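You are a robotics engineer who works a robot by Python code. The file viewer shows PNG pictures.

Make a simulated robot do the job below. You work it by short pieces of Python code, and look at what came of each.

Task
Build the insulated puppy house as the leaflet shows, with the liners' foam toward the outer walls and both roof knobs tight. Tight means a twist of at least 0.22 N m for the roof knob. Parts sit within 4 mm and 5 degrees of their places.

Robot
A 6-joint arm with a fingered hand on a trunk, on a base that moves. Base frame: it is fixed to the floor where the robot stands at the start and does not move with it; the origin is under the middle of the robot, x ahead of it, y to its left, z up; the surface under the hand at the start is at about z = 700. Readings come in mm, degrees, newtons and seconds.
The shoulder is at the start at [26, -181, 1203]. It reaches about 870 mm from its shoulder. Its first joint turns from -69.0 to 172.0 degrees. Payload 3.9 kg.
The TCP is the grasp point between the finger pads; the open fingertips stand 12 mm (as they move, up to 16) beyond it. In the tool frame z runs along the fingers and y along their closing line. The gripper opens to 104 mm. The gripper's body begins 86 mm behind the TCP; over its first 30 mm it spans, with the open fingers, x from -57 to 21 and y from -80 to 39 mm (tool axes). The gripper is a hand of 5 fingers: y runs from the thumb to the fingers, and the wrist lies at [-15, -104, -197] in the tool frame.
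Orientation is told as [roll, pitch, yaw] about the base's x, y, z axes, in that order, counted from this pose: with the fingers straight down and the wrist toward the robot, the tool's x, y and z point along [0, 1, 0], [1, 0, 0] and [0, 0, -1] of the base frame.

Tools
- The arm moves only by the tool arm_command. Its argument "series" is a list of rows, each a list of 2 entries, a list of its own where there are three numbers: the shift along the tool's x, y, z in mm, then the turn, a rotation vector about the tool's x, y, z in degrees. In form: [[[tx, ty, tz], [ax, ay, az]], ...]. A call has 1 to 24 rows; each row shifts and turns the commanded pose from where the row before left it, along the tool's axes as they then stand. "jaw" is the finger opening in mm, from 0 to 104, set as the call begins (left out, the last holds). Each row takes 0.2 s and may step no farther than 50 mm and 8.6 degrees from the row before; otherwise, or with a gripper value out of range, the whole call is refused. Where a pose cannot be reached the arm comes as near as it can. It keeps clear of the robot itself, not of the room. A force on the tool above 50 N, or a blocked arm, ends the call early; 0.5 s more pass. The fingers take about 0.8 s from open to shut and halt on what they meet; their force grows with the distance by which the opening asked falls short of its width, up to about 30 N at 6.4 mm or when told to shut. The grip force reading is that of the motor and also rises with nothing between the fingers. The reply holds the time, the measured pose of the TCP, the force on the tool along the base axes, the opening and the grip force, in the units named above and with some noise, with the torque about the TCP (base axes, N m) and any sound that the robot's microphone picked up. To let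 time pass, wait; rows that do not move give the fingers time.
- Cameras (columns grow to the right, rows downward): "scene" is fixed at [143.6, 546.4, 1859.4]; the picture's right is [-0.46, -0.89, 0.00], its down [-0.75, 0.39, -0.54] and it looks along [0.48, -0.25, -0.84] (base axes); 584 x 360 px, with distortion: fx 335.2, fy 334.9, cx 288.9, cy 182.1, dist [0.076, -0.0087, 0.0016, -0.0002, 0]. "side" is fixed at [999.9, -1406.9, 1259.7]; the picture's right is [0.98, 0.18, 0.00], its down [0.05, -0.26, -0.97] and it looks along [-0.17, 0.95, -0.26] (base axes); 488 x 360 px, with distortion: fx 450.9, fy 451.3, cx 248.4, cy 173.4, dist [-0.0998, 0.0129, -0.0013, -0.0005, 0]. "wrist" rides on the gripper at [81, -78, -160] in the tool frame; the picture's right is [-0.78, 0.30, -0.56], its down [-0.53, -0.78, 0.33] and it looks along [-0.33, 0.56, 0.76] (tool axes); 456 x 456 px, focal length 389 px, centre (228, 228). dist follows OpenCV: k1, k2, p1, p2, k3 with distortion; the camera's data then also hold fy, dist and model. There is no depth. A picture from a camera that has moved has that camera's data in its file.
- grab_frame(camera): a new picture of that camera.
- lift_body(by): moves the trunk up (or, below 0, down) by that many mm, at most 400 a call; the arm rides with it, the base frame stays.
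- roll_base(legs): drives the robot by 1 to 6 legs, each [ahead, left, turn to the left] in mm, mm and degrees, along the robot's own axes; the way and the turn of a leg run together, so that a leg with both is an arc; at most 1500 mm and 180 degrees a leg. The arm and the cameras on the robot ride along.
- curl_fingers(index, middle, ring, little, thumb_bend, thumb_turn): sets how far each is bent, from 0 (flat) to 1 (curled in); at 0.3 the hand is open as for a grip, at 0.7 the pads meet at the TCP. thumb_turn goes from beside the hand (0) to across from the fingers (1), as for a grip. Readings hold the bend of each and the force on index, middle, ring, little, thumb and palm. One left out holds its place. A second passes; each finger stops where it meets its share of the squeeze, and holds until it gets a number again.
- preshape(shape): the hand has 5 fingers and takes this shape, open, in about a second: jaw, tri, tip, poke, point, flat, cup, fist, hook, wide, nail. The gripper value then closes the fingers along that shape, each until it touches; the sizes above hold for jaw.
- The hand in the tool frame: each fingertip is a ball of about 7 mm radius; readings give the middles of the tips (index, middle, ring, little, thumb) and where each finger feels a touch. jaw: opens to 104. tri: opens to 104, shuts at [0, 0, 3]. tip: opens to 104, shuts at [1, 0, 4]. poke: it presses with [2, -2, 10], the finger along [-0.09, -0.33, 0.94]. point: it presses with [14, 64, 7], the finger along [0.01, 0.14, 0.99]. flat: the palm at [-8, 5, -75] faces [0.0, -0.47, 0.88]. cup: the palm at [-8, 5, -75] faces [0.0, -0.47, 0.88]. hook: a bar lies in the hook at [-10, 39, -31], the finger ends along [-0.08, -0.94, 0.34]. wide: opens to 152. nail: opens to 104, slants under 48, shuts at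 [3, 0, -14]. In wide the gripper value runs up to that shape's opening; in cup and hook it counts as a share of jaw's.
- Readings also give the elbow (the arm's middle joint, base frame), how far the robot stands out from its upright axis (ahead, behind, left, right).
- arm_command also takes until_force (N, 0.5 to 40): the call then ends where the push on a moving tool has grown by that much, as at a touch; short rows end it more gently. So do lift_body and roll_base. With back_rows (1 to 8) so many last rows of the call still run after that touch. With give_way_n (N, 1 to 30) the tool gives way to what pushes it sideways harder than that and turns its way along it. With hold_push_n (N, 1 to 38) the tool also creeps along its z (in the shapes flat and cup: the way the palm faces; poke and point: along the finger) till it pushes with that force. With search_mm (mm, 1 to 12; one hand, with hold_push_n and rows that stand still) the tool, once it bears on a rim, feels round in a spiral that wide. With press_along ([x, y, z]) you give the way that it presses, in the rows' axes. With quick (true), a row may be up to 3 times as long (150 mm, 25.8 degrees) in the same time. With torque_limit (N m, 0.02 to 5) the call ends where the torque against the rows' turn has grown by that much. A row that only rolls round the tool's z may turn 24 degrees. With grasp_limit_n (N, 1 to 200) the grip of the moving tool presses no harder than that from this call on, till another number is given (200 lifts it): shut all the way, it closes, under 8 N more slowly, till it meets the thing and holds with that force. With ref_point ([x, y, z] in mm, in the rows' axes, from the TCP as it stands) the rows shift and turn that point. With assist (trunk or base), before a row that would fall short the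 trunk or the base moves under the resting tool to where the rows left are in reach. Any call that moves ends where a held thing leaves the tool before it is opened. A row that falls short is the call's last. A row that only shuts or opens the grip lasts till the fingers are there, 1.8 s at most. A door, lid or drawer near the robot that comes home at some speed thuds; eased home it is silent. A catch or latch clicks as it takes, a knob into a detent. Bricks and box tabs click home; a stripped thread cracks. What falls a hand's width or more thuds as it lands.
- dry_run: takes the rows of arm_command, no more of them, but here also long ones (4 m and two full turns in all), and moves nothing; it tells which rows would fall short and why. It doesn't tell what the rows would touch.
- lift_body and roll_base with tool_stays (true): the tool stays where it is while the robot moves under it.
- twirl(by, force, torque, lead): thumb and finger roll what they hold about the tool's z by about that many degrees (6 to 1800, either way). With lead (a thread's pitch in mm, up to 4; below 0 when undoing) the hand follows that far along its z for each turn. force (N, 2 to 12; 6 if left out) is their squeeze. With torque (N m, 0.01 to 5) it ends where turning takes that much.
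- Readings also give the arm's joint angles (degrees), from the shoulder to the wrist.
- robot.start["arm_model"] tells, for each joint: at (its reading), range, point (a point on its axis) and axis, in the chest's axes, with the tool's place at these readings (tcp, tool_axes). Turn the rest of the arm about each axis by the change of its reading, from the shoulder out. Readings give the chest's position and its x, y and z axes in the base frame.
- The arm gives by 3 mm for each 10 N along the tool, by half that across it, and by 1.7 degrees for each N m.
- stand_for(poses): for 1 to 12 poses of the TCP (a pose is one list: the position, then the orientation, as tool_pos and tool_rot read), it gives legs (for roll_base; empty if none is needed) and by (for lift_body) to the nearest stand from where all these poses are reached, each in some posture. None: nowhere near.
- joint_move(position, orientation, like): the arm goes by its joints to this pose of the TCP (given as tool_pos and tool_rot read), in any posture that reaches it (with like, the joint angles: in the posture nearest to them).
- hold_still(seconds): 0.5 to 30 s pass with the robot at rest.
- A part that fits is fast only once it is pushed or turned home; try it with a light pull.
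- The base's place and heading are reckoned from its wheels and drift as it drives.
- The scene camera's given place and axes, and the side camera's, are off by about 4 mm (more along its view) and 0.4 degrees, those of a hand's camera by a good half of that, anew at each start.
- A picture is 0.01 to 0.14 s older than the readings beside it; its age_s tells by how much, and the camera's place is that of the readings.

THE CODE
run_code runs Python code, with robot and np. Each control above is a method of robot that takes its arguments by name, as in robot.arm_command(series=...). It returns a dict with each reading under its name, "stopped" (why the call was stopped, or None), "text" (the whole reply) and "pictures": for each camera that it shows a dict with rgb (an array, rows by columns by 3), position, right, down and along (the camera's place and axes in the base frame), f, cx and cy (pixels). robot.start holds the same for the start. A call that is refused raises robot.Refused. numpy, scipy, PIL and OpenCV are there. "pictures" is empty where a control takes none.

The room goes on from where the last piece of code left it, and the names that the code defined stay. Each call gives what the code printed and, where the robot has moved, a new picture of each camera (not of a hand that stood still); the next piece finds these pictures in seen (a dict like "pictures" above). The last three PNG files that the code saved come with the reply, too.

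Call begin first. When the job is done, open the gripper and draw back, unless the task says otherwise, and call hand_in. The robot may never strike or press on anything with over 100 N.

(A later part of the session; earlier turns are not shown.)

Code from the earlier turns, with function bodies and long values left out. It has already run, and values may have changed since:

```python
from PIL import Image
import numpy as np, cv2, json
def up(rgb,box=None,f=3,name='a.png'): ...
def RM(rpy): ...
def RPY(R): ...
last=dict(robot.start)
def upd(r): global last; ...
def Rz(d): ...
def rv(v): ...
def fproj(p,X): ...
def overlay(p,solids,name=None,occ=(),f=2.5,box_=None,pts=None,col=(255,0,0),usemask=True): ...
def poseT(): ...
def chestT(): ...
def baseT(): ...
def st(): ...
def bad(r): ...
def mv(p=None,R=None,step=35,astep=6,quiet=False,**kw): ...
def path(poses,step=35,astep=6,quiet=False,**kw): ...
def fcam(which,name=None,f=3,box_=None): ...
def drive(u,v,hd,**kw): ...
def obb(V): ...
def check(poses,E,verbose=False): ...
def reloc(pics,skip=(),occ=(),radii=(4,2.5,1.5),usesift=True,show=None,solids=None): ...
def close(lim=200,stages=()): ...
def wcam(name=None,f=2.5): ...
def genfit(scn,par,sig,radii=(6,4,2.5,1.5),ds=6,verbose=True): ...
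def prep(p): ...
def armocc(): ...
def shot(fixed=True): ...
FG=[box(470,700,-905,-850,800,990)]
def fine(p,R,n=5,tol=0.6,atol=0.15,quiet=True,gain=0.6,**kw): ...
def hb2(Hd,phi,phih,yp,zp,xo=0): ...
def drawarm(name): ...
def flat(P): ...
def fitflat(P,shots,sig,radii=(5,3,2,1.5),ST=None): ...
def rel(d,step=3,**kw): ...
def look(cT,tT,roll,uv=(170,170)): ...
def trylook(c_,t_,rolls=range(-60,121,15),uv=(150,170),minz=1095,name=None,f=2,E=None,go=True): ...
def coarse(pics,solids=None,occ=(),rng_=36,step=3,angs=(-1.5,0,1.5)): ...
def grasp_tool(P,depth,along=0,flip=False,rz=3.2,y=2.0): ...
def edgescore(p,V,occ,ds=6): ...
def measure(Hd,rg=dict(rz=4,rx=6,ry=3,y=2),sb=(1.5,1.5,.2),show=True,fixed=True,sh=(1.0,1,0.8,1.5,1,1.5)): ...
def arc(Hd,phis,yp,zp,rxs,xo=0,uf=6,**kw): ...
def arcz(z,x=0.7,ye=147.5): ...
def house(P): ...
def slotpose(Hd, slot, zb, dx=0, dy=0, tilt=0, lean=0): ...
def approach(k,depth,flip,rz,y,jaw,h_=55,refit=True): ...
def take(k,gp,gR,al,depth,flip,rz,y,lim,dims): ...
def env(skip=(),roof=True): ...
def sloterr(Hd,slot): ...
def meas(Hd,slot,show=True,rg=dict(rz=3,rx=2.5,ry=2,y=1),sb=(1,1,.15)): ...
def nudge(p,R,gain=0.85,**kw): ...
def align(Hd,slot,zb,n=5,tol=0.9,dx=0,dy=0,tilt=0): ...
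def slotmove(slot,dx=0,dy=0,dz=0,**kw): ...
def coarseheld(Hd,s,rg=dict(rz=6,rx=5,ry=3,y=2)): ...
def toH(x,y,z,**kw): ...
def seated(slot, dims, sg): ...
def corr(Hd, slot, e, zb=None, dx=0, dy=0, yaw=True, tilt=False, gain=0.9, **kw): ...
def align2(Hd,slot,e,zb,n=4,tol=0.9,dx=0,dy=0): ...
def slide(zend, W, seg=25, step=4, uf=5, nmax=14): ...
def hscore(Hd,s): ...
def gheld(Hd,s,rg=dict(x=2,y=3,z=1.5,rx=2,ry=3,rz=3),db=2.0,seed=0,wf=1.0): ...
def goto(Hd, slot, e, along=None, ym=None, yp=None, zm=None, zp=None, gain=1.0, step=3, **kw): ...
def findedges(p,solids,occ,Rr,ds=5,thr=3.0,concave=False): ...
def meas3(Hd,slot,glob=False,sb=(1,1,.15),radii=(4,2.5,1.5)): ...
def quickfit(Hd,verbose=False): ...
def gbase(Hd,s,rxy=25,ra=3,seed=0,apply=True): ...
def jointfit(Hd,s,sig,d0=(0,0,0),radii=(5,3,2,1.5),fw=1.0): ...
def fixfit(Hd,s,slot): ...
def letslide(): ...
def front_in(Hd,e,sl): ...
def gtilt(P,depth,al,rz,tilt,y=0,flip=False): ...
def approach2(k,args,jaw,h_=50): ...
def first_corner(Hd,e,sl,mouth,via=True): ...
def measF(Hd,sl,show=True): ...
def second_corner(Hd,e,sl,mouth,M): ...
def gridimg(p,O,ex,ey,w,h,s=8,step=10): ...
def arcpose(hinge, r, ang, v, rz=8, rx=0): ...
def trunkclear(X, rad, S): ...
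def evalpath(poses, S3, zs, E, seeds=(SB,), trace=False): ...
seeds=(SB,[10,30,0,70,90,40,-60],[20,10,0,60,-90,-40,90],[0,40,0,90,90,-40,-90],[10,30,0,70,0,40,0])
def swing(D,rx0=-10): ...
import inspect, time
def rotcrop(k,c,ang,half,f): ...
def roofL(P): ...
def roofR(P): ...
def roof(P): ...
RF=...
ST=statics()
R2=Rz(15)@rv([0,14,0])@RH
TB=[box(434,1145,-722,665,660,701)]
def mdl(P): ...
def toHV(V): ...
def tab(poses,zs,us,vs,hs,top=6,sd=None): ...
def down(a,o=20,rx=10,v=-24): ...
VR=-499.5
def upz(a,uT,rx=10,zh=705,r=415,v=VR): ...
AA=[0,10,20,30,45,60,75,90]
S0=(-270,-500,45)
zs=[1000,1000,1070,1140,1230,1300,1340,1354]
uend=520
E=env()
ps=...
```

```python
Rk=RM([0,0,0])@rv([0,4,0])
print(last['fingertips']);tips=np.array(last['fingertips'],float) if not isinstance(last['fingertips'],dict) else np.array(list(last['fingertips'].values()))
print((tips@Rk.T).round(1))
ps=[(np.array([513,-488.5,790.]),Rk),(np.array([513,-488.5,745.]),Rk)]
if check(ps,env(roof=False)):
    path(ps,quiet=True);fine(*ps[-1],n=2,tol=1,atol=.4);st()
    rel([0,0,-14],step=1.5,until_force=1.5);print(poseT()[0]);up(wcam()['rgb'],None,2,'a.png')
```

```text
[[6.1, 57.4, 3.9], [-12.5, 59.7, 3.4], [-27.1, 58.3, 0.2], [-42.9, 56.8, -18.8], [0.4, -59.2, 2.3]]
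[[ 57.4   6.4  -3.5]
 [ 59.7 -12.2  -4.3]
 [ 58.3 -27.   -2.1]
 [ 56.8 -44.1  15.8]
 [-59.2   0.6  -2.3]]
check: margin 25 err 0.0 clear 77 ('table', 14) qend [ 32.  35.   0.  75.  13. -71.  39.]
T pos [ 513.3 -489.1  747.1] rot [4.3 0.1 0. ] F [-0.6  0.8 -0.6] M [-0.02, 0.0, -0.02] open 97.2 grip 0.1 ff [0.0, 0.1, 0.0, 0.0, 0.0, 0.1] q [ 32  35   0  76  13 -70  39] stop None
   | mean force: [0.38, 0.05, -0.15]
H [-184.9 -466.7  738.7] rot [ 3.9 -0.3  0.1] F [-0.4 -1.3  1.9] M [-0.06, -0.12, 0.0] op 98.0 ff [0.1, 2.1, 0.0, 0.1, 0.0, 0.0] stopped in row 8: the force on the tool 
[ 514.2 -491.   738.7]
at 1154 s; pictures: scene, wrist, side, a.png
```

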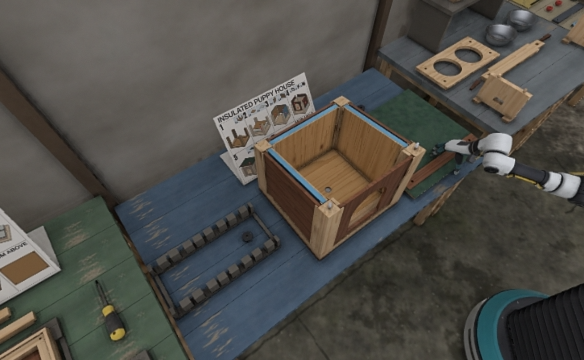

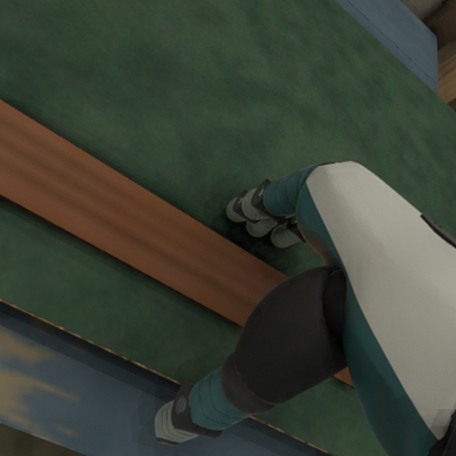

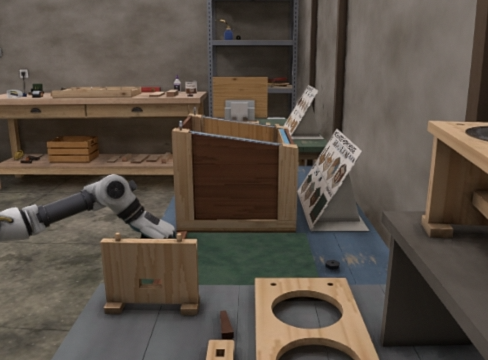

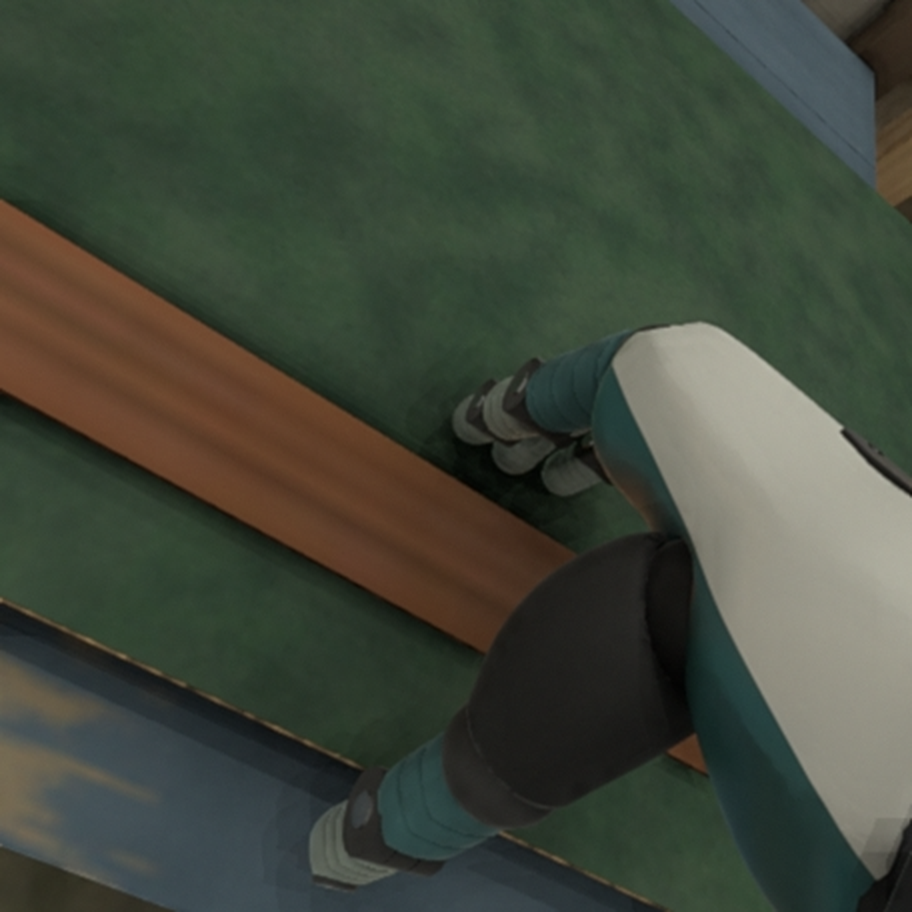

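```python
rel([-45,1.5,-0.3],step=4,until_force=18);print(poseT()[0]);w=prep(wcam())
def fitroof(P,w,sig=dict(u=15,v=5,yaw=2,z=2),radii=(12,6,3,1.5),name='a.png',extra=()):
    def scn(q): return [(w,roof(q),ST,1)]+[(p,roof(q),ST+armocc()+(FG if p['rgb'].shape[1]==488 else []),0.7) for p in extra]
    q=genfit(scn,dict(P),sig,radii,ds=4);overlay(w,roof(q),name,occ=ST,f=2);return q
RF1=fitroof(dict(RF,u=poseT()[0][0]+58-8-79.5),w)
```

```text
H [-227.6 -464.9  739.4] rot [ 4.  -0.6  0. ] F [ 4.8 -0.   2. ] M [0.0, -0.12, 0.03] op 98.0 ff [2.4, 2.3, 0.5, 0.1, 0.0, 0.0] 
[ 471.5 -489.4  739.4]
u=448.93(0.1) v=-499.50(5.0) yaw=0.35(0.0) z=715.27(0.1)
  n/med: [(199, 0.27)]
at 1157 s; pictures: scene, wrist, side, a.png
```

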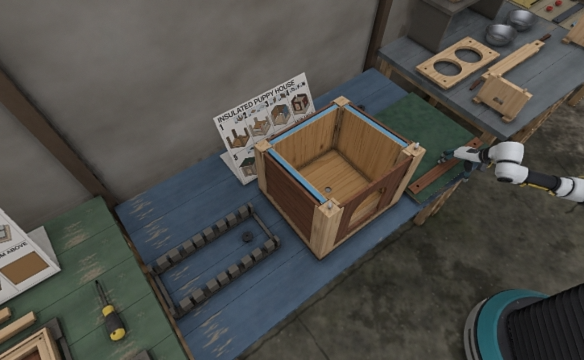

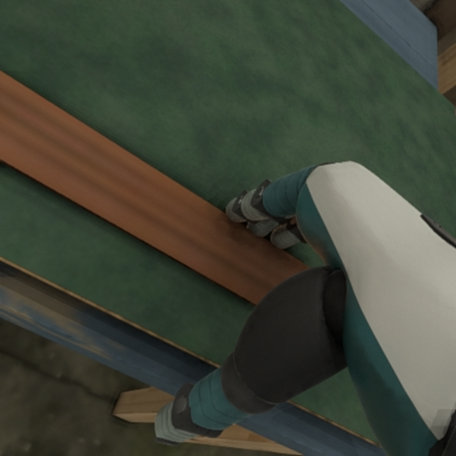

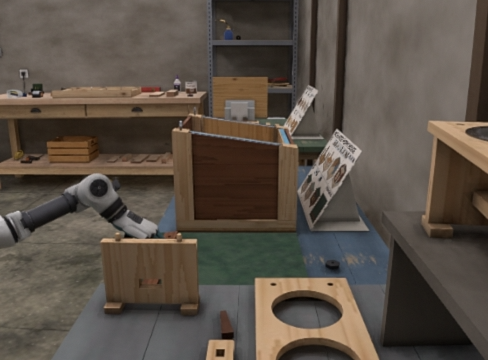

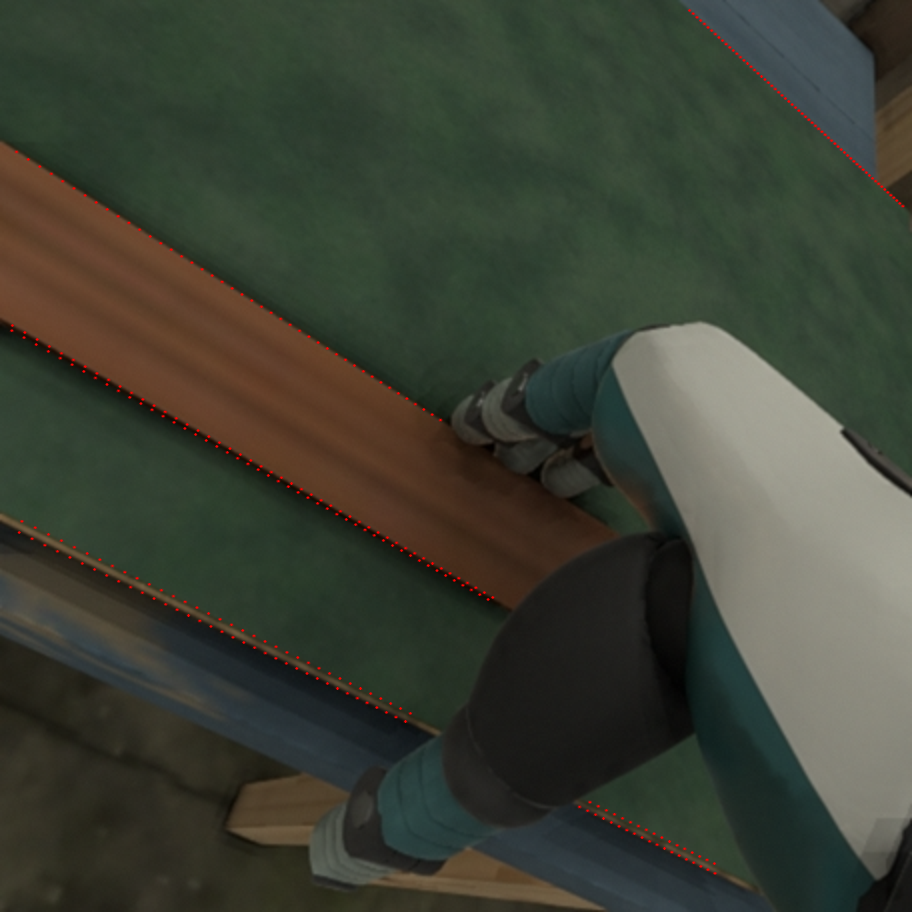

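```python
rel([-65,0,-0.5],step=4,until_force=18);print(poseT()[0])
rel([6,0,3],step=3);mv(poseT()[0]+[0,0,50],quiet=True)
tg=(np.array([400,-450,900.]),Rz(15)@RM([0,0,0])@rv([-12,0,0]))
if check([tg],E):
    mv(*tg);upd(robot.hold_still(seconds=0.6));w=prep(wcam());sc=prep(fcam('scene'))
    RF1=fitroof(dict(RF,u=384),w,sig=dict(u=10,v=5,yaw=2,z=.5),extra=[sc]);overlay(w,roof(RF1)+ST,'a.png',f=2)
```

```text
H [-293.6 -463.7  741.8] rot [ 4.1 -0.5 -0.2] F [ 4.6 -0.2  2.2] M [0.02, -0.13, -0.04] op 95.4 ff [5.2, 0.0, 0.0, 0.0, 0.0, 0.0] 
[ 405.5 -488.4  741.8]
H [-288.5 -464.4  743.2] rot [ 4.  -0.2  0. ] F [ 3.3 -0.5  1.1] M [0.02, -0.08, 0.0] op 95.7 ff [3.2, 0.0, 0.0, 0.1, 0.0, 0.0] 
check: margin 24 err 0.0 clear 120 ('roof', 14) qend [ 21.  43.   0. 120.  15. -90.  42.]
T pos [ 401.3 -448.6  894.2] rot [ -0.2 -11.9  15. ] F [0.7 0.1 0.8] M [-0.05, 0.02, 0.02] open 97.6 grip 0.1 ff [0.0, 0.0, 0.1, 0.0, 0.0, 0.0] q [ 20  42   0 120  15 -89  42] stop None
u=378.71(0.1) v=-501.81(0.2) yaw=1.72(0.0) z=716.87(0.2)
  n/med: [(305, 0.16), (520, 0.22)]
at 1167 s; pictures: scene, wrist, side, a.png
```

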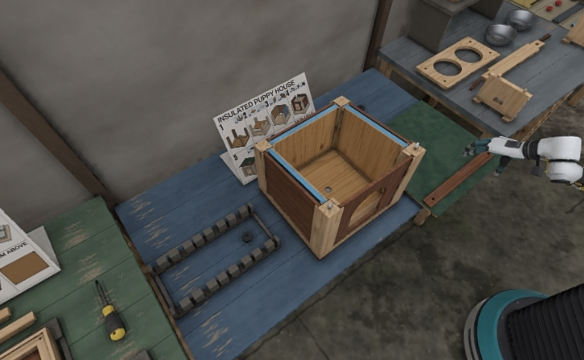

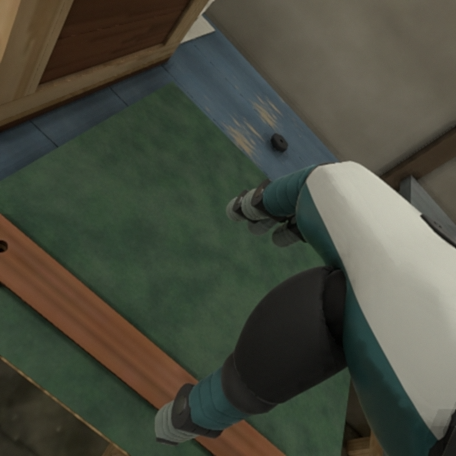

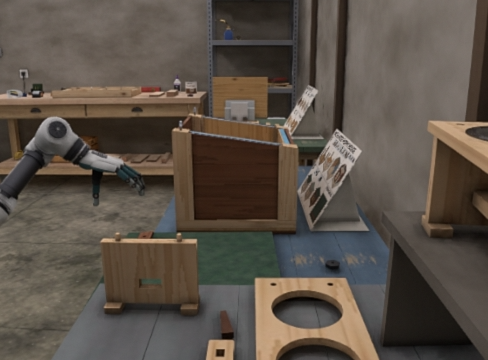

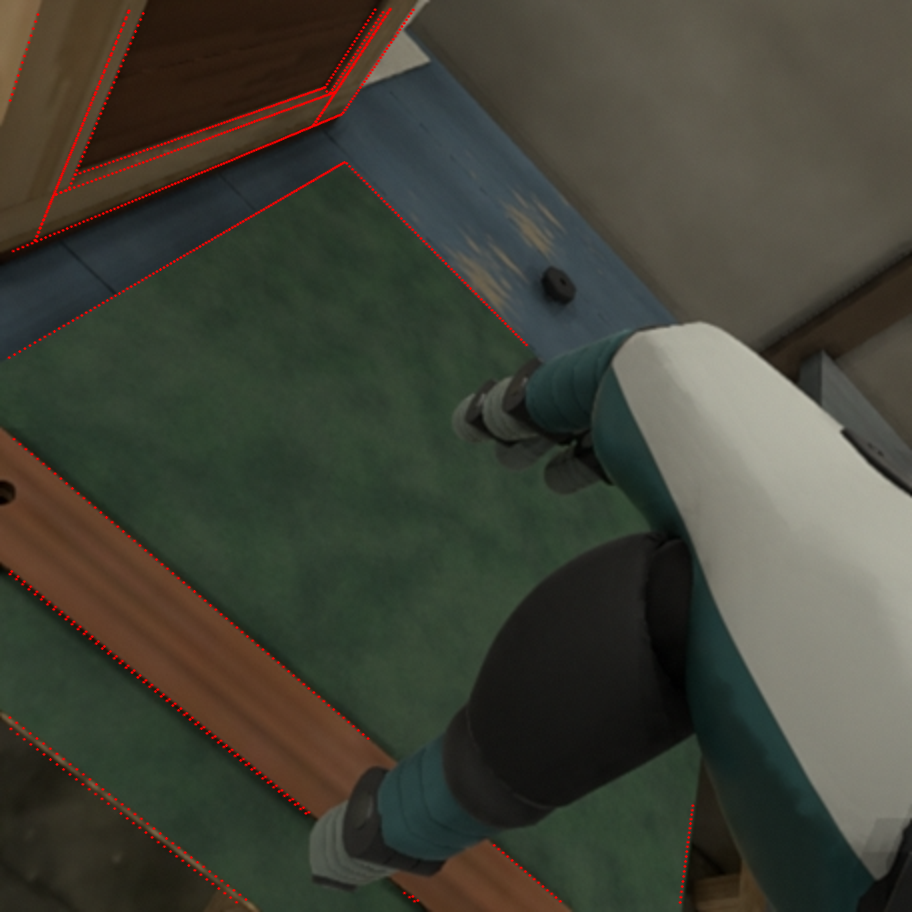

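```python
E=env(roof=False);E['roof']=obb(roof(RF1)[0])
def roofgrip(P,depth,rx,rz=8,al=0,y=0):
    Rr=roofR(P);p=Rr@np.array([depth,al,P['th']/2])+[P['u'],P['v'],P['z']]
    R=Rr@RM([0,0,0])@rv([-90-rx,0,0])@rv([0,0,-rz]);return p-R@np.array([0,y,0]),R
gp,gR=roofgrip(RF1,25,5,8,0,1.0);print(gp,RPY(gR))
pre=gp+[-75,-2,0]
ps=[(np.array([380,-480,880.]),RM([0,0,0])@rv([-50,0,0])),(pre+[0,0,135],gR)]
if check(ps,E):
    path(ps,jaw=40);upd(robot.lift_body(by=-115));st();print(chestT()[0]);check([(pre,gR),(gp,gR)],E)
```

```text
[ 403.8 -501.2  720. ] [-122.2  -80.6  123.5]
check: margin 21 err 0.0 clear 142 ('roof', 12) qend [ -12.   31.    0.   89. -121.  -70.  133.]
T pos [ 325.  -502.2  857.3] rot [-124.4  -80.7  125.8] F [ 0.4 -0.4 -0.1] M [-0.01, -0.03, 0.04] open 40.5 grip 0.0 ff [0.1, 0.1, 0.0, 0.0, 0.0, 0.1] q [ -12   31    0   90 -121  -70  133] stop None
T pos [ 326.2 -503.6  744.7] rot [-123.7  -80.7  125.3] F [ 0.9 -0.4 -0.6] M [-0.01, -0.02, -0.01] open 40.5 grip 0.0 ff [0.1, 0.0, 0.0, 0.0, 0.1, 0.0] q [ -11   36    0   98 -116  -75  130] stop None
[-225.4 -464.2  992.6]
check: margin 33 err 0.0 clear 9 ('roof', 14) qend [   0.   36.    0.   82. -117.  -71.  139.]
at 1175 s; pictures: scene, wrist, side
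```

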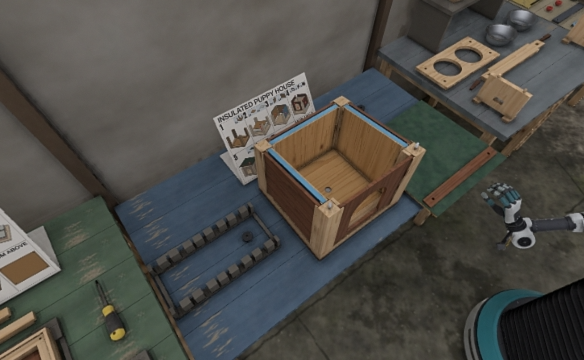

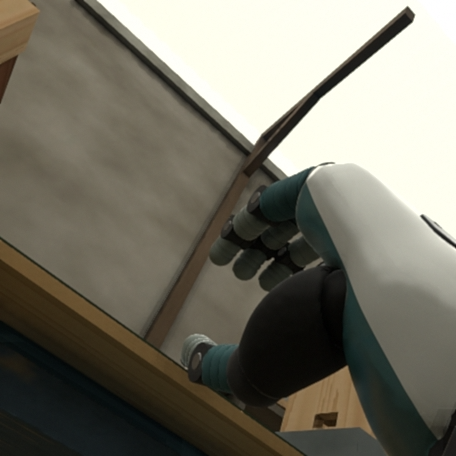

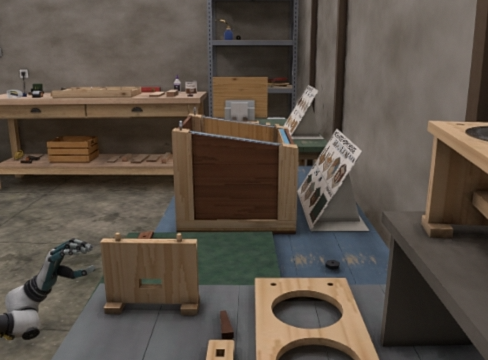

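```python
p1=gp+[-45,-1.3,0]
mv(p1,gR,quiet=True);fine(p1,gR,n=3,tol=0.8,atol=.4);st();w=prep(wcam())
q=fitroof(RF1,w,sig=dict(u=1.5,z=3,yaw=.2,rol=.3),radii=(8,4,2,1.5));overlay(w,roof(q),'a.png',occ=TB,f=2.5);print(last['fingertips'])
```

```text
T pos [ 358.  -502.6  720. ] rot [-123.8  -80.8  125.3] F [ 1.   0.1 -0.3] M [0.03, -0.0, 0.0] open 40.5 grip 0.1 ff [0.0, 0.0, 0.0, 0.0, 0.1, 0.1] q [  -6   34    0   88 -118  -74  136] stop None
   | mean force: [0.22, 0.29, 0.09]
u=379.22(1.0) z=719.94(0.6) yaw=1.66(0.2) rol=0.00(0.1)
  n/med: [(82, 0.1)]
[[5.8, 27.7, 4.4], [-11.0, 26.8, 4.0], [-27.0, 28.4, -0.3], [-41.8, 29.9, -11.7], [0.2, -26.9, 2.1]]
at 1178 s; pictures: scene, wrist, side, a.png
```

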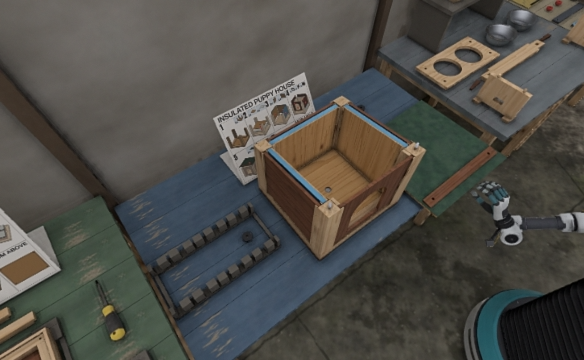

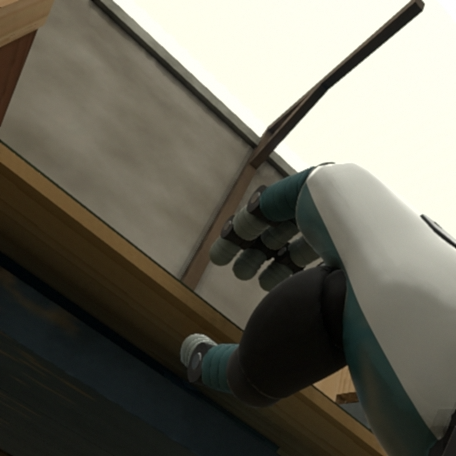

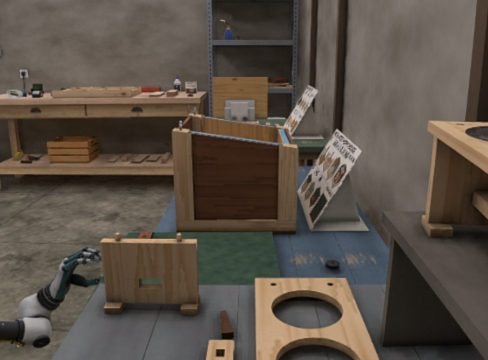

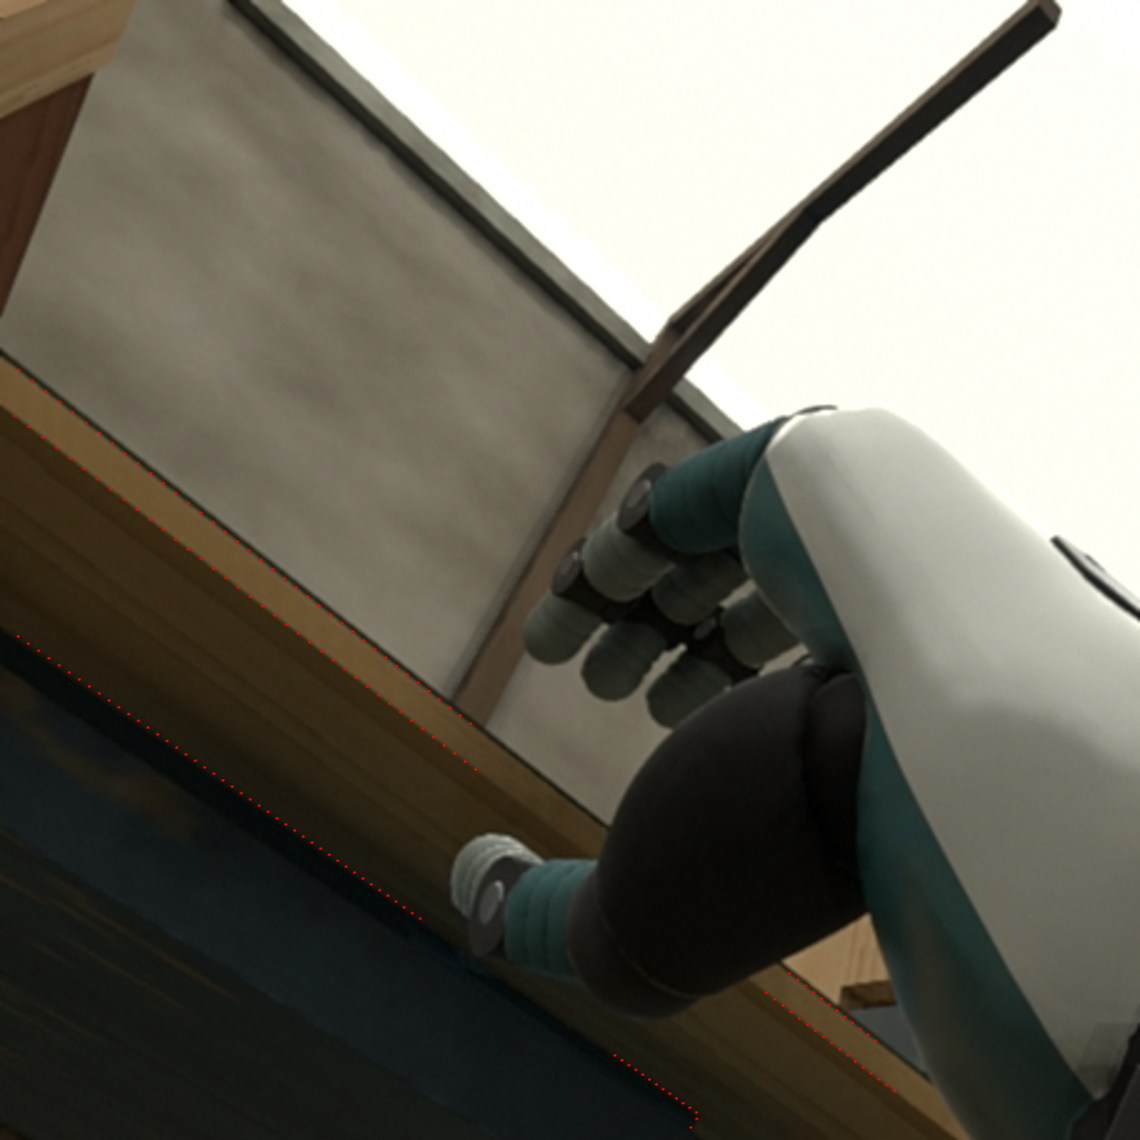

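```python
RF2=dict(q);gp,gR=roofgrip(RF2,26,5,8,0,1.0)
if mv(gp,gR,step=8,until_force=3,quiet=True):
    fine(gp,gR,n=3,tol=0.8,atol=.4);st()
    close(200,(24,16))
    w=prep(wcam());q=fitroof(RF2,w,sig=dict(u=1.5,z=3,yaw=.5,rol=.3),radii=(4,2,1.5));overlay(w,roof(q),'a.png',occ=TB,f=2.5)
```

```text
T pos [ 405.3 -501.4  722.2] rot [-123.3  -80.5  124.7] F [-0.2 -0.4  0.4] M [0.01, 0.03, -0.02] open 40.5 grip 0.0 ff [0.1, 0.0, 0.0, 0.1, 0.1, 0.0] q [   1   37    0   82 -118  -71  139] stop None
   | mean force: [0.53, -0.09, 0.05]
T pos [ 405.4 -501.   722.2] rot [-122.5  -80.1  124.1] F [-0.9  1.3  0.3] M [-0.16, -0.01, -0.01] open 2.0 grip 30.0 ff [12.9, 8.7, 4.6, 0.1, 28.1, 0.1] q [   1   37    0   82 -118  -71  139] stop None
   | mean force: [-0.14, -0.03, 0.22]
   | touch: [[5.6, 4.0, 2.7], [-8.4, 4.1, 8.8], [-27.3, -1.2, 0.4], -, [0.7, -5.8, 2.5]]
[[3.9, 8.5, 2.9], [-11.2, 7.3, 3.4], [-28.2, 3.9, -0.1], [-42.4, 5.0, -12.1], [1.7, -10.5, 3.1]]
u=379.43(1.4) z=718.98(1.2) yaw=1.48(0.3) rol=-0.07(0.2)
  n/med: [(27, 0.06)]
at 1188 s; pictures: scene, wrist, side, a.png
```

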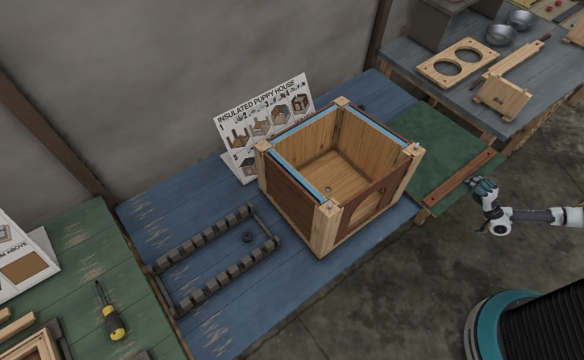

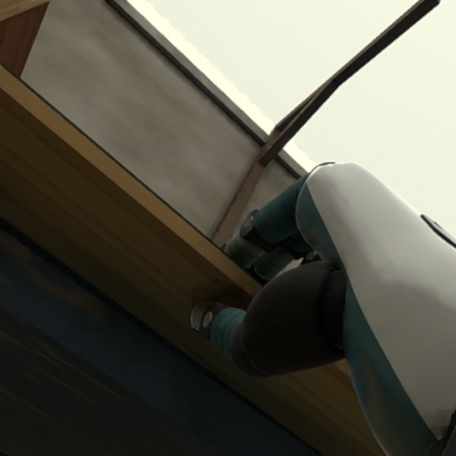

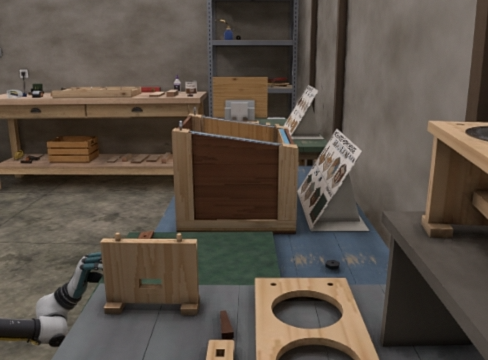

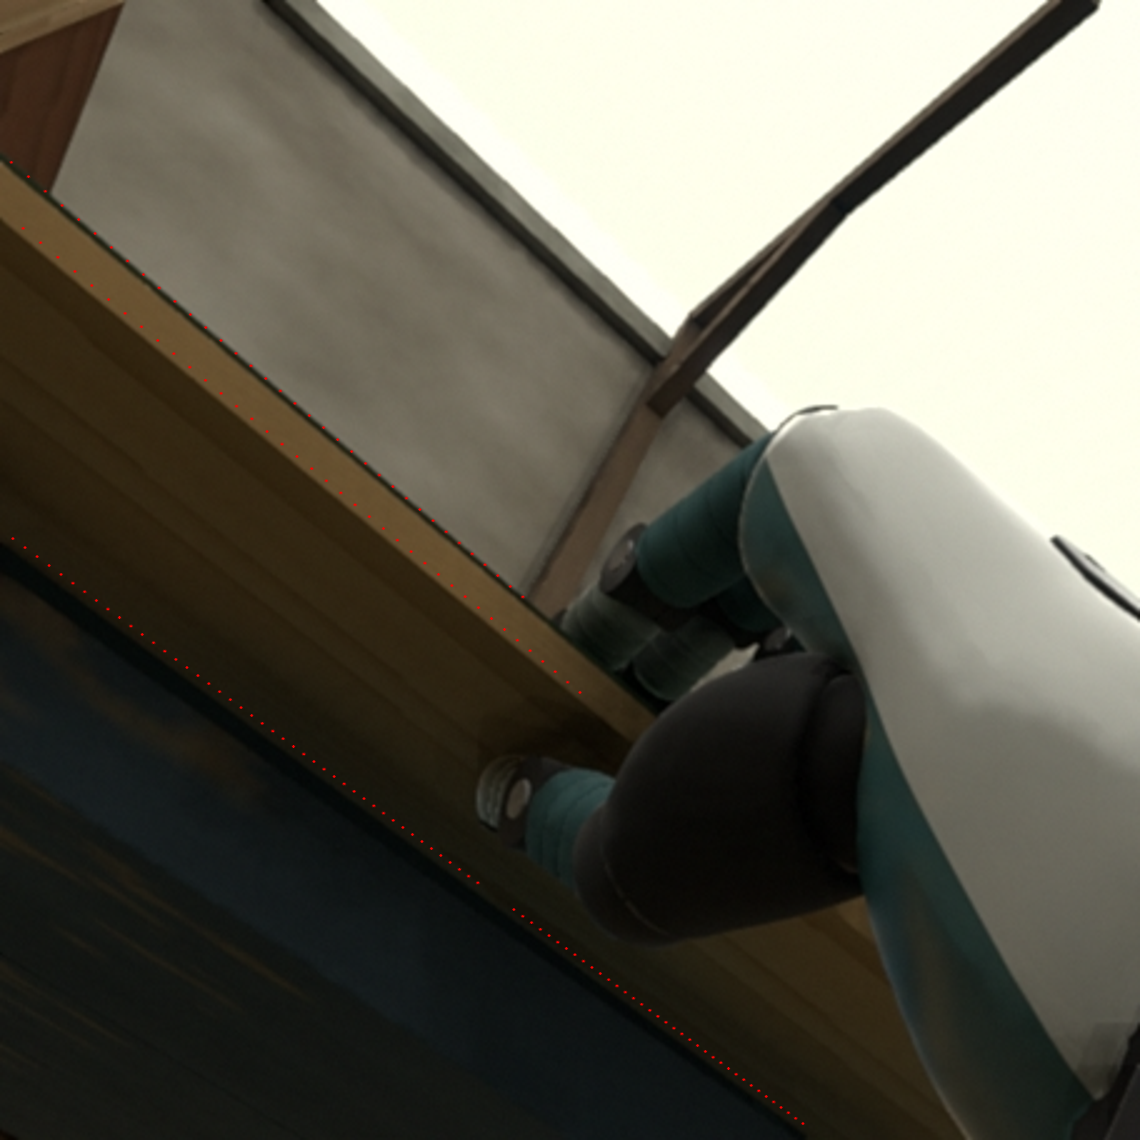

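```python
PERM=np.array([[0,1,0],[0,0,1],[1,0,0.]])
def Rin(Hr): return rv([0,0,Hr['rz']])@rv([Hr['rx'],0,0])@rv([0,Hr['ry'],0])@PERM
def roofT(Hr):
    P={**RF,**{k:v for k,v in Hr.items() if k in('p0','p1','pw','pt','tp','sk','th','L','W')}}
    return [(V-[Hr['d'],Hr['al'],P['th']/2])@Rin(Hr).T+[0,Hr['y'],0] for V in roofL(P)]
def roofW(Hr,tp=None):
    p,R=tp or poseT();return [V@R.T+p for V in roofT(Hr)]
HR=dict(d=26,al=0,y=-0.5,rx=5,ry=0,rz=8)
p,R=poseT();print(roofW(HR)[0][[0,3,1,2]],roof(RF2)[0][[0,3,1,2]])
VR=p[1];E=env(roof=False)
def upz(a,uT,rx=10,zh=705,r=414,rz=10): return arcpose((uT+r*np.cos(np.radians(a)),zh),r,a,VR,rx=rx,rz=rz)
b=baseT()
seq=[(10,405,993),(20,412,993),(32,430,993),(32,430,1170),(45,450,1170),(58,470,1170),(58,470,1354),(75,495,1354),(90,520,1354)]
evalpath([upz(a,u) for a,u,z in seq],[b],[z for a,u,z in seq],E,seeds=[last['joint angles']],trace=True)
tg=upz(9,405,8,712,rz=9);print(tg[0])
mv(*tg,step=8,astep=2,until_force=15);upd(robot.hold_still(seconds=0.6));st()
```

```text
[[ 387.1 -723.9  718.9]
 [ 371.9 -280.1  716. ]
 [ 826.9 -708.8  721.2]
 [ 811.6 -265.   718.3]] [[ 385.7 -723.7  719.9]
 [ 372.8 -279.9  719.9]
 [ 825.5 -710.9  719.9]
 [ 812.6 -267.1  719.9]]
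   [ 405.  -501.   776.9] 993 [  -7.   41.    0.   92. -105.  -62.  124.] m 48 c 94
   [ 412.  -501.   846.6] 993 [-10.  53.   0. 109. -75. -61. 104.] m 35 c 152
   [ 430.  -501.   924.4] 993 [-10.  75.   0. 122. -42. -71.  95.] m -99 c 208
[ 405.  -501.   776.8]
T pos [ 406.7 -502.4  778.4] rot [-79.5 -81.3  79.6] F [ 1.   0.4 -5.9] M [0.02, 0.13, 0.04] open 1.5 grip 29.8 ff [15.7, 6.2, 4.7, 0.0, 32.2, 0.0] q [ -5  45   0  98 -99 -67 123] stop None
   | touch: [[8.0, 3.7, 2.5], [-9.9, 0.9, 3.7], [-26.1, -0.8, 0.3], -, [2.2, -6.4, 3.2]]
T pos [ 406.7 -502.3  778.8] rot [-79.9 -81.2  80.1] F [ 2.   0.6 -5.4] M [-0.02, 0.12, 0.08] open 1.0 grip 29.9 ff [15.8, 6.7, 4.8, 0.0, 32.4, 0.0] q [ -5  45   0  98 -99 -67 123] stop None
   | mean force: [1.34, 0.22, -5.75]
   | touch: [[7.7, 4.0, 2.5], [-11.4, 1.2, 4.2], [-26.1, -0.8, -0.2], -, [0.8, -5.9, 2.3]]
at 1191 s; pictures: scene, wrist, side
```

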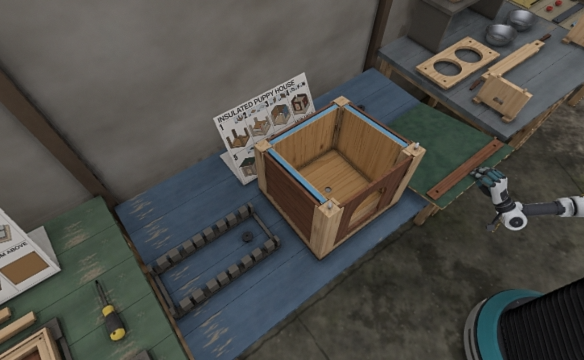

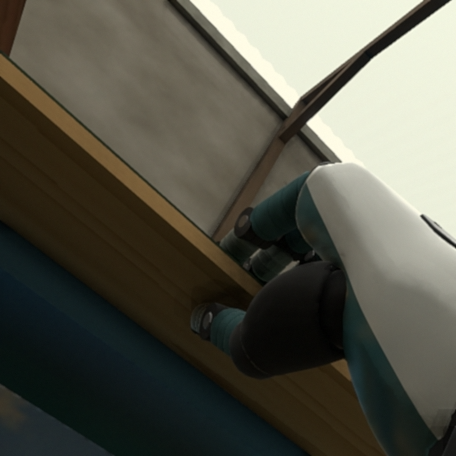

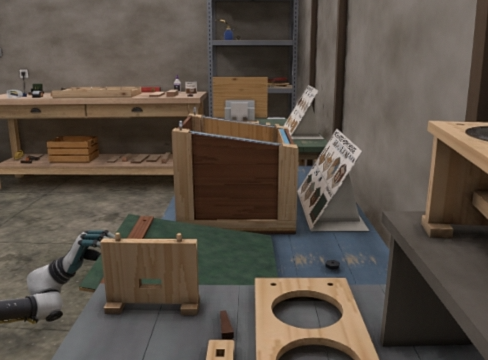

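```python
for seq in ([(10,405,993),(18,410,993),(18,410,1170),(32,430,1170),(45,450,1170),(45,450,1354),(58,470,1354),(75,495,1354),(90,520,1354)],
            [(10,405,993),(20,430,993),(20,430,1200),(32,445,1200),(48,465,1200),(48,465,1354),(58,480,1354),(75,500,1354),(90,520,1354)]):
    print(evalpath([upz(a,u) for a,u,z in seq],[b],[z for a,u,z in seq],E,seeds=[last['joint angles']],trace=True))
```

```text
[ 405.  -501.   776.9] 993 [  -7.   41.    0.   92. -105.  -62.  124.] m 48 c 94
   [ 410.  -501.   832.9] 993 [-10.  50.   0. 106. -81. -60. 107.] m 38 c 140
   [ 410.  -501.   832.9] 1170 [  -3.   29.    0.   72. -118.  -58.  137.] m 35 c 55
   [ 430.  -501.   924.4] 1170 [ -7.  39.   0.  97. -78. -47. 103.] m 39 c 103
   [ 450.  -501.   997.7] 1170 [ -2.  49.   0. 112. -37. -55.  73.] m 32 c 149
   [ 450.  -501.   997.7] 1354 [ -3.  31.   0.  79. -80. -36. 106.] m 28 c 61
   [ 470.  -501.  1056.1] 1354 [  2.  34.   0.  93. -34. -44.  64.] m 36 c 83
   [ 495.  -501.  1104.9] 1354 [ 16.  40.   0.  96.   0. -64.  40.] m 48 c 124
   [ 520. -501. 1119.] 1354 [ 33.  39.   0.  83.  13. -77.  26.] m 38 c 147
(array([22.]), array([27.7]), array([55.1]))
   [ 405.  -501.   776.9] 993 [  -7.   41.    0.   92. -105.  -62.  124.] m 48 c 94
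   [ 430.  -501.   846.6] 993 [ -8.  53.   0. 106. -75. -59. 105.] m 38 c 141
   [ 430.  -501.   846.6] 1200 [  -0.   29.    0.   66. -120.  -56.  141.] m 31 c 55
   [ 445.  -501.   924.4] 1200 [ -5.  37.   0.  88. -85. -44. 111.] m 36 c 92
   [ 465.  -501.  1012.7] 1200 [  1.  46.   0. 108. -34. -53.  69.] m 36 c 138
   [ 465.  -501.  1012.7] 1354 [ -1.  32.   0.  80. -69. -34.  96.] m 26 c 68
   [ 480.  -501.  1056.1] 1354 [  4.  34.   0.  91. -33. -42.  63.] m 34 c 84
   [ 500.  -501.  1104.9] 1354 [ 17.  40.   0.  95.   0. -64.  39.] m 49 c 124
   [ 520. -501. 1119.] 1354 [ 33.  39.   0.  83.  13. -77.  26.] m 38 c 147
(array([22.]), array([26.4]), array([55.2]))
at 1191 s; pictures: none, as the robot has not moved
```

```python
def fitHR(Hr,s,sig=dict(d=3,y=1.5,rx=3,rz=3,ry=1.5,al=1.5),radii=(8,4,2.5,1.5),name='a.png',verbose=True):
    tp=s['tp']
    def scn(q):
        V=roofW(q,tp);o=[(s['w'],V,[],1)]
        if 'sc' in s: o+=[(s['sc'],V,ST+s['arm'],0.6),(s['sd'],V,ST+s['arm']+FG,0.6)]
        return o
    q=genfit(scn,dict(Hr),sig,radii,ds=4,verbose=verbose)
    if name:
        o=scn(q);cs=[overlay(o[0][0],o[0][1],f=1.5)]
        for pc,sv,oc_,_ in o[1:]:
            u,v=fproj(pc,sv[0]).mean(0);u=int(np.clip(u,114,pc['rgb'].shape[1]-114));v=int(np.clip(v,114,246));cs.append(overlay(pc,sv,occ=oc_,f=3,box_=(u-114,v-114,u+114,v+114)))
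        Image.fromarray(np.hstack(cs)).save(name)
    return q
mv(*upz(18,410,9),step=10,astep=2)
upd(robot.lift_body(by=177,tool_stays=True));st();print(chestT()[0])
if not bad(last):
    path([upz(25,420),upz(32,430)],step=12,astep=2);s=shot()
```

```text
T pos [ 407.9 -500.4  831.6] rot [-48.3 -76.6  48.7] F [ 1.9 -0.4 -6.8] M [0.04, 0.12, 0.09] open 0.8 grip 29.7 ff [15.8, 6.0, 5.4, 0.0, 33.5, 0.1] q [-11  58   0 112 -77 -71 109] stop None
   | touch: [[8.0, 3.8, 2.7], [-10.9, 1.5, 3.4], [-26.8, -2.3, -0.8], -, [-0.3, -7.0, 2.8]]
T pos [ 408.  -501.1  830.2] rot [-47.9 -76.6  48.6] F [ 0.6 -0.4 -6.9] M [-0.05, 0.09, 0.07] open 1.2 grip 30.2 ff [14.6, 6.4, 6.3, 0.1, 33.7, 0.0] q [  -1   28    0   68 -122  -59  140] stop None
   | touch: [[5.8, 4.2, 2.9], [-10.7, 1.0, 2.9], [-27.4, -0.7, -1.1], -, [-0.6, -7.8, 2.9]]
[-267.5 -507.7 1182.9]
T pos [ 431.7 -500.9  925.7] rot [-23.5 -66.3  25.1] F [ 0.5 -0.3 -7.5] M [0.0, 0.11, 0.0] open 1.1 grip 30.2 ff [14.3, 5.8, 6.6, 0.1, 32.4, 0.1] q [ -6  37   0  93 -83 -46 107] stop None
   | touch: [[6.5, 4.1, 2.5], [-9.7, 0.8, 2.7], [-27.0, -0.3, -0.5], -, [-2.9, -6.2, 3.3]]
at 1198 s; pictures: scene, wrist, side
```

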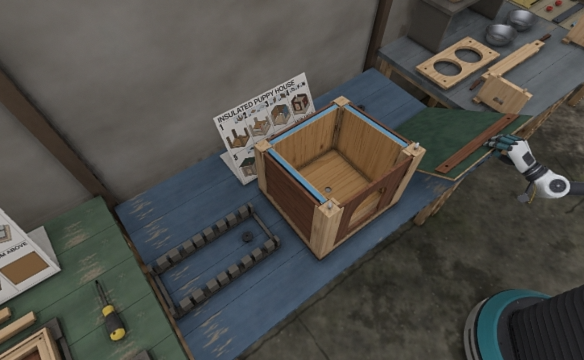

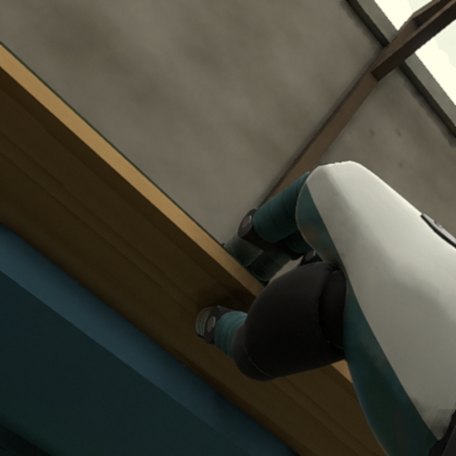

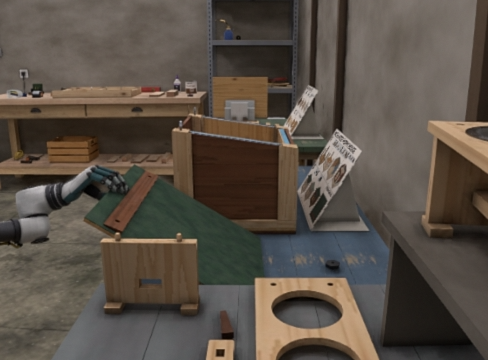

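```python
HR.update(rx=10,rz=10,ry=1.7,p0=87,pt=15,tp=4)
HR=fitHR(HR,s,sig=dict(d=2,y=1.5,rx=1,rz=1,ry=1.5,al=1.5,p0=4,tp=2,pt=1))
```

```text
d=28.01(0.1) y=-1.95(0.1) rx=10.88(0.0) rz=8.90(0.1) ry=1.69(0.1) al=0.12(0.5) p0=89.85(2.2) tp=3.18(1.6) pt=17.22(0.4)
  n/med: [(124, 0.18), (588, 0.15), (459, 0.23)]
at 1198 s; pictures: none, as the robot has not moved
```

View a.png

```text
The path a.png is not an absolute path, it should start with `/`. Maybe you meant /a.png?
```

```python
import os
print(os.getcwd(),os.path.getmtime('a.png'),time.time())
V=roofW(HR,s['tp'])
overlay(s['w'],V,'b.png',f=2.2)
a=overlay(s['sc'],V,occ=ST+s['arm'],f=4,box_=(380,60,580,240));b=overlay(s['sd'],V,occ=ST+s['arm']+FG,f=4,box_=(70,130,270,310));Image.fromarray(np.hstack([a,b])).save('c.png')
```

```text
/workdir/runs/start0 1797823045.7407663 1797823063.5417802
at 1198 s; pictures: b.png, c.png
```

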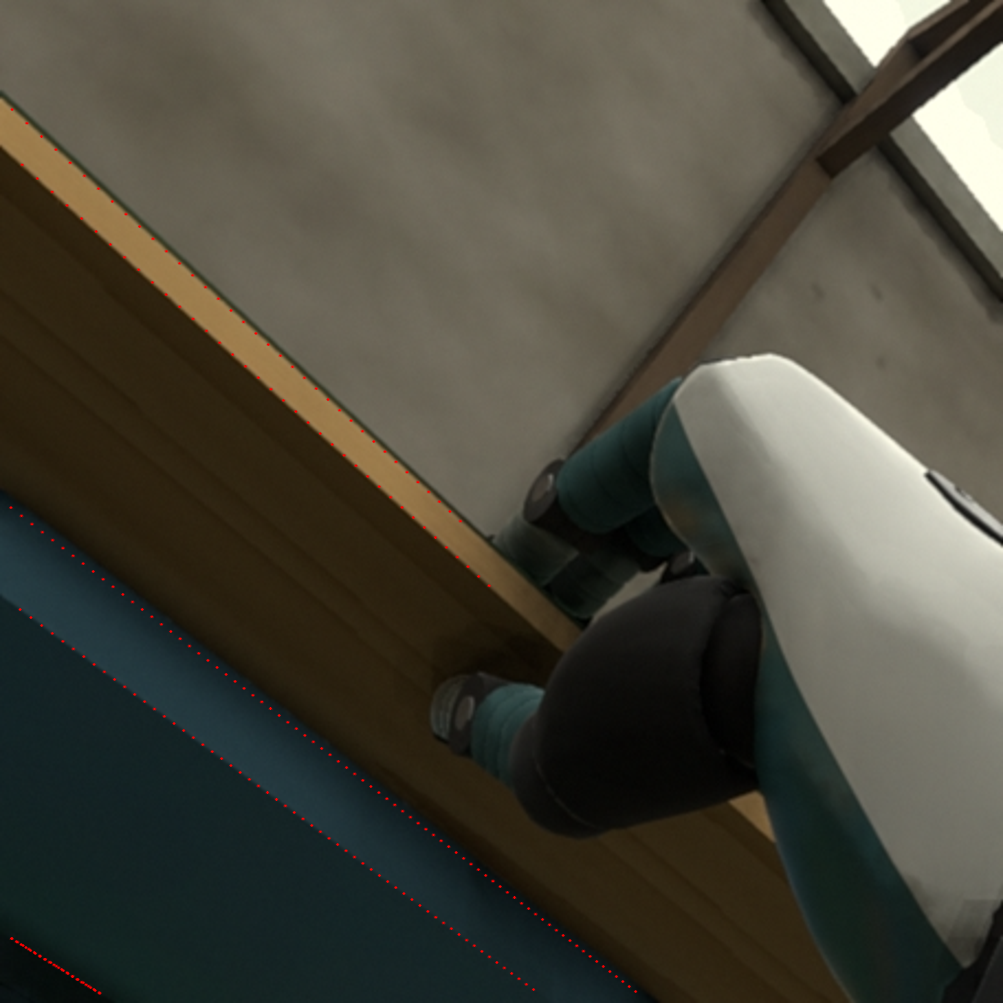

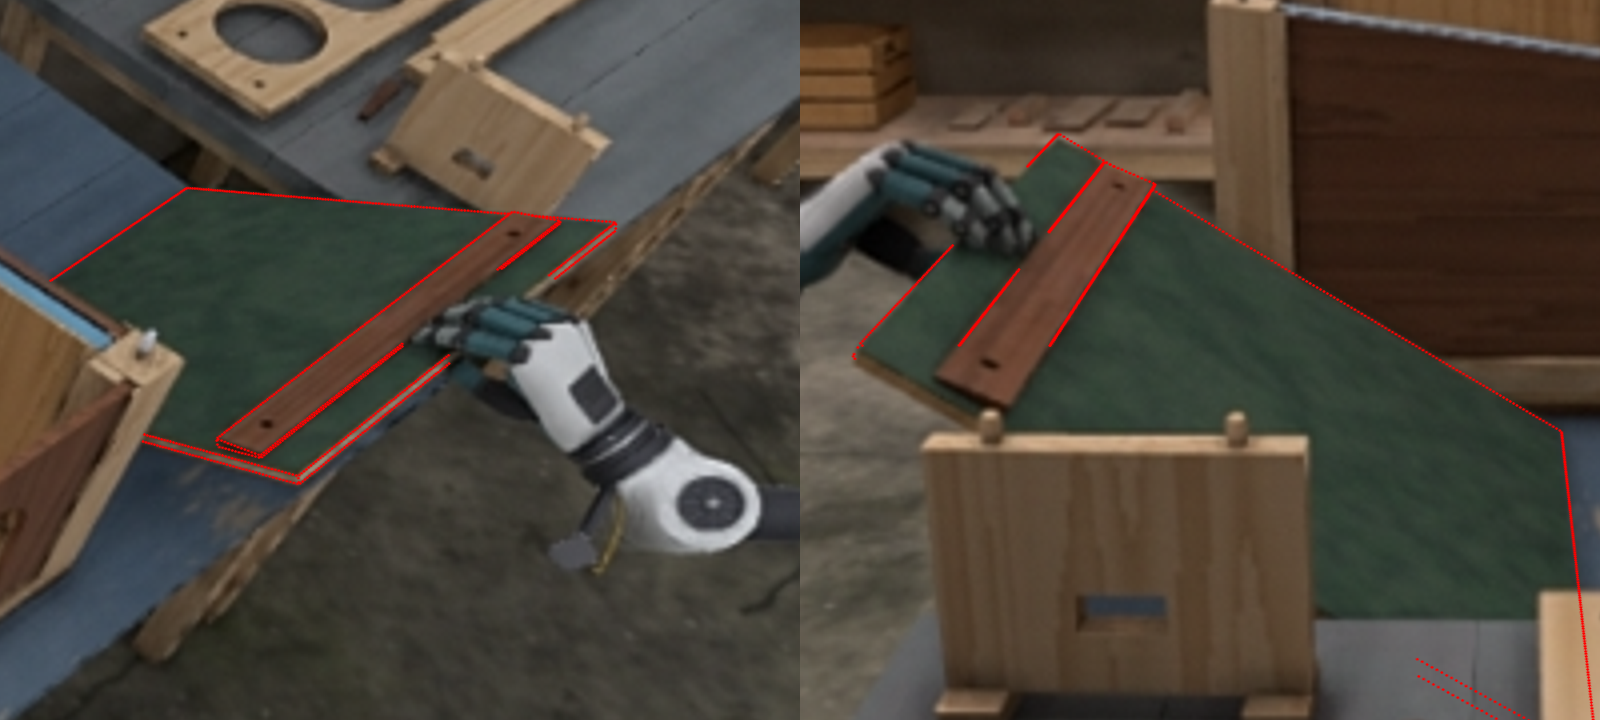

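```python
def upz(a,uT,rx=10,zh=705,r=412,rz=10): return arcpose((uT+r*np.cos(np.radians(a)),zh),r,a,VR,rx=rx,rz=rz)
ok=path([upz(38,440),upz(46,452)],step=12,astep=2)
if ok:
    upd(robot.lift_body(by=float(1354-chestT()[0][2]),tool_stays=True));st();print(chestT()[0])
    if not last['stopped']:
        path([upz(52,461),upz(58,470),upz(64,479),upz(70,488)],step=10,astep=2);s=shot()
```

```text
T pos [ 450.4 -500.9 1001.9] rot [-13.2 -52.6  16.3] F [ 0.2 -0.9 -5.6] M [0.04, 0.11, 0.04] open 0.8 grip 29.8 ff [14.1, 5.6, 6.4, 0.1, 30.6, 0.1] q [  0  45   0 110 -38 -53  70] stop None
   | touch: [[8.4, 4.2, 2.4], [-10.0, 0.9, 3.1], [-27.0, -0.2, -1.3], -, [-2.2, -7.6, 3.2]]
T pos [ 449.9 -501.2 1001.4] rot [-13.3 -52.6  16.5] F [-1.5 -0.2 -5.2] M [0.0, 0.08, 0.06] open 0.7 grip 29.9 ff [13.4, 5.0, 6.5, 0.0, 29.5, 0.0] q [ -2  30   0  79 -77 -35 102] stop None
   | touch: [[6.2, 3.3, 2.4], [-10.1, 1.1, 2.4], [-27.5, -0.7, -1.0], -, [-2.1, -7.4, 3.1]]
   | out of reach, approached as far as the arm can: row 1
[-280.9 -521.2 1350.5]
T pos [ 487.8 -500.2 1090.9] rot [ -6.  -29.6  11.9] F [ 0.3  0.8 -9.5] M [-0.02, 0.1, 0.07] open 0.0 grip 30.2 ff [16.2, 4.7, 5.1, 0.0, 28.4, 0.0] q [ 13  37   0  97  -9 -58  43] stop None
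   | touch: [[8.3, 4.6, 3.8], [-10.0, 2.1, 2.3], [-26.5, -1.3, -0.6], -, [1.5, -6.4, 2.7]]
at 1207 s; pictures: scene, wrist, side
```

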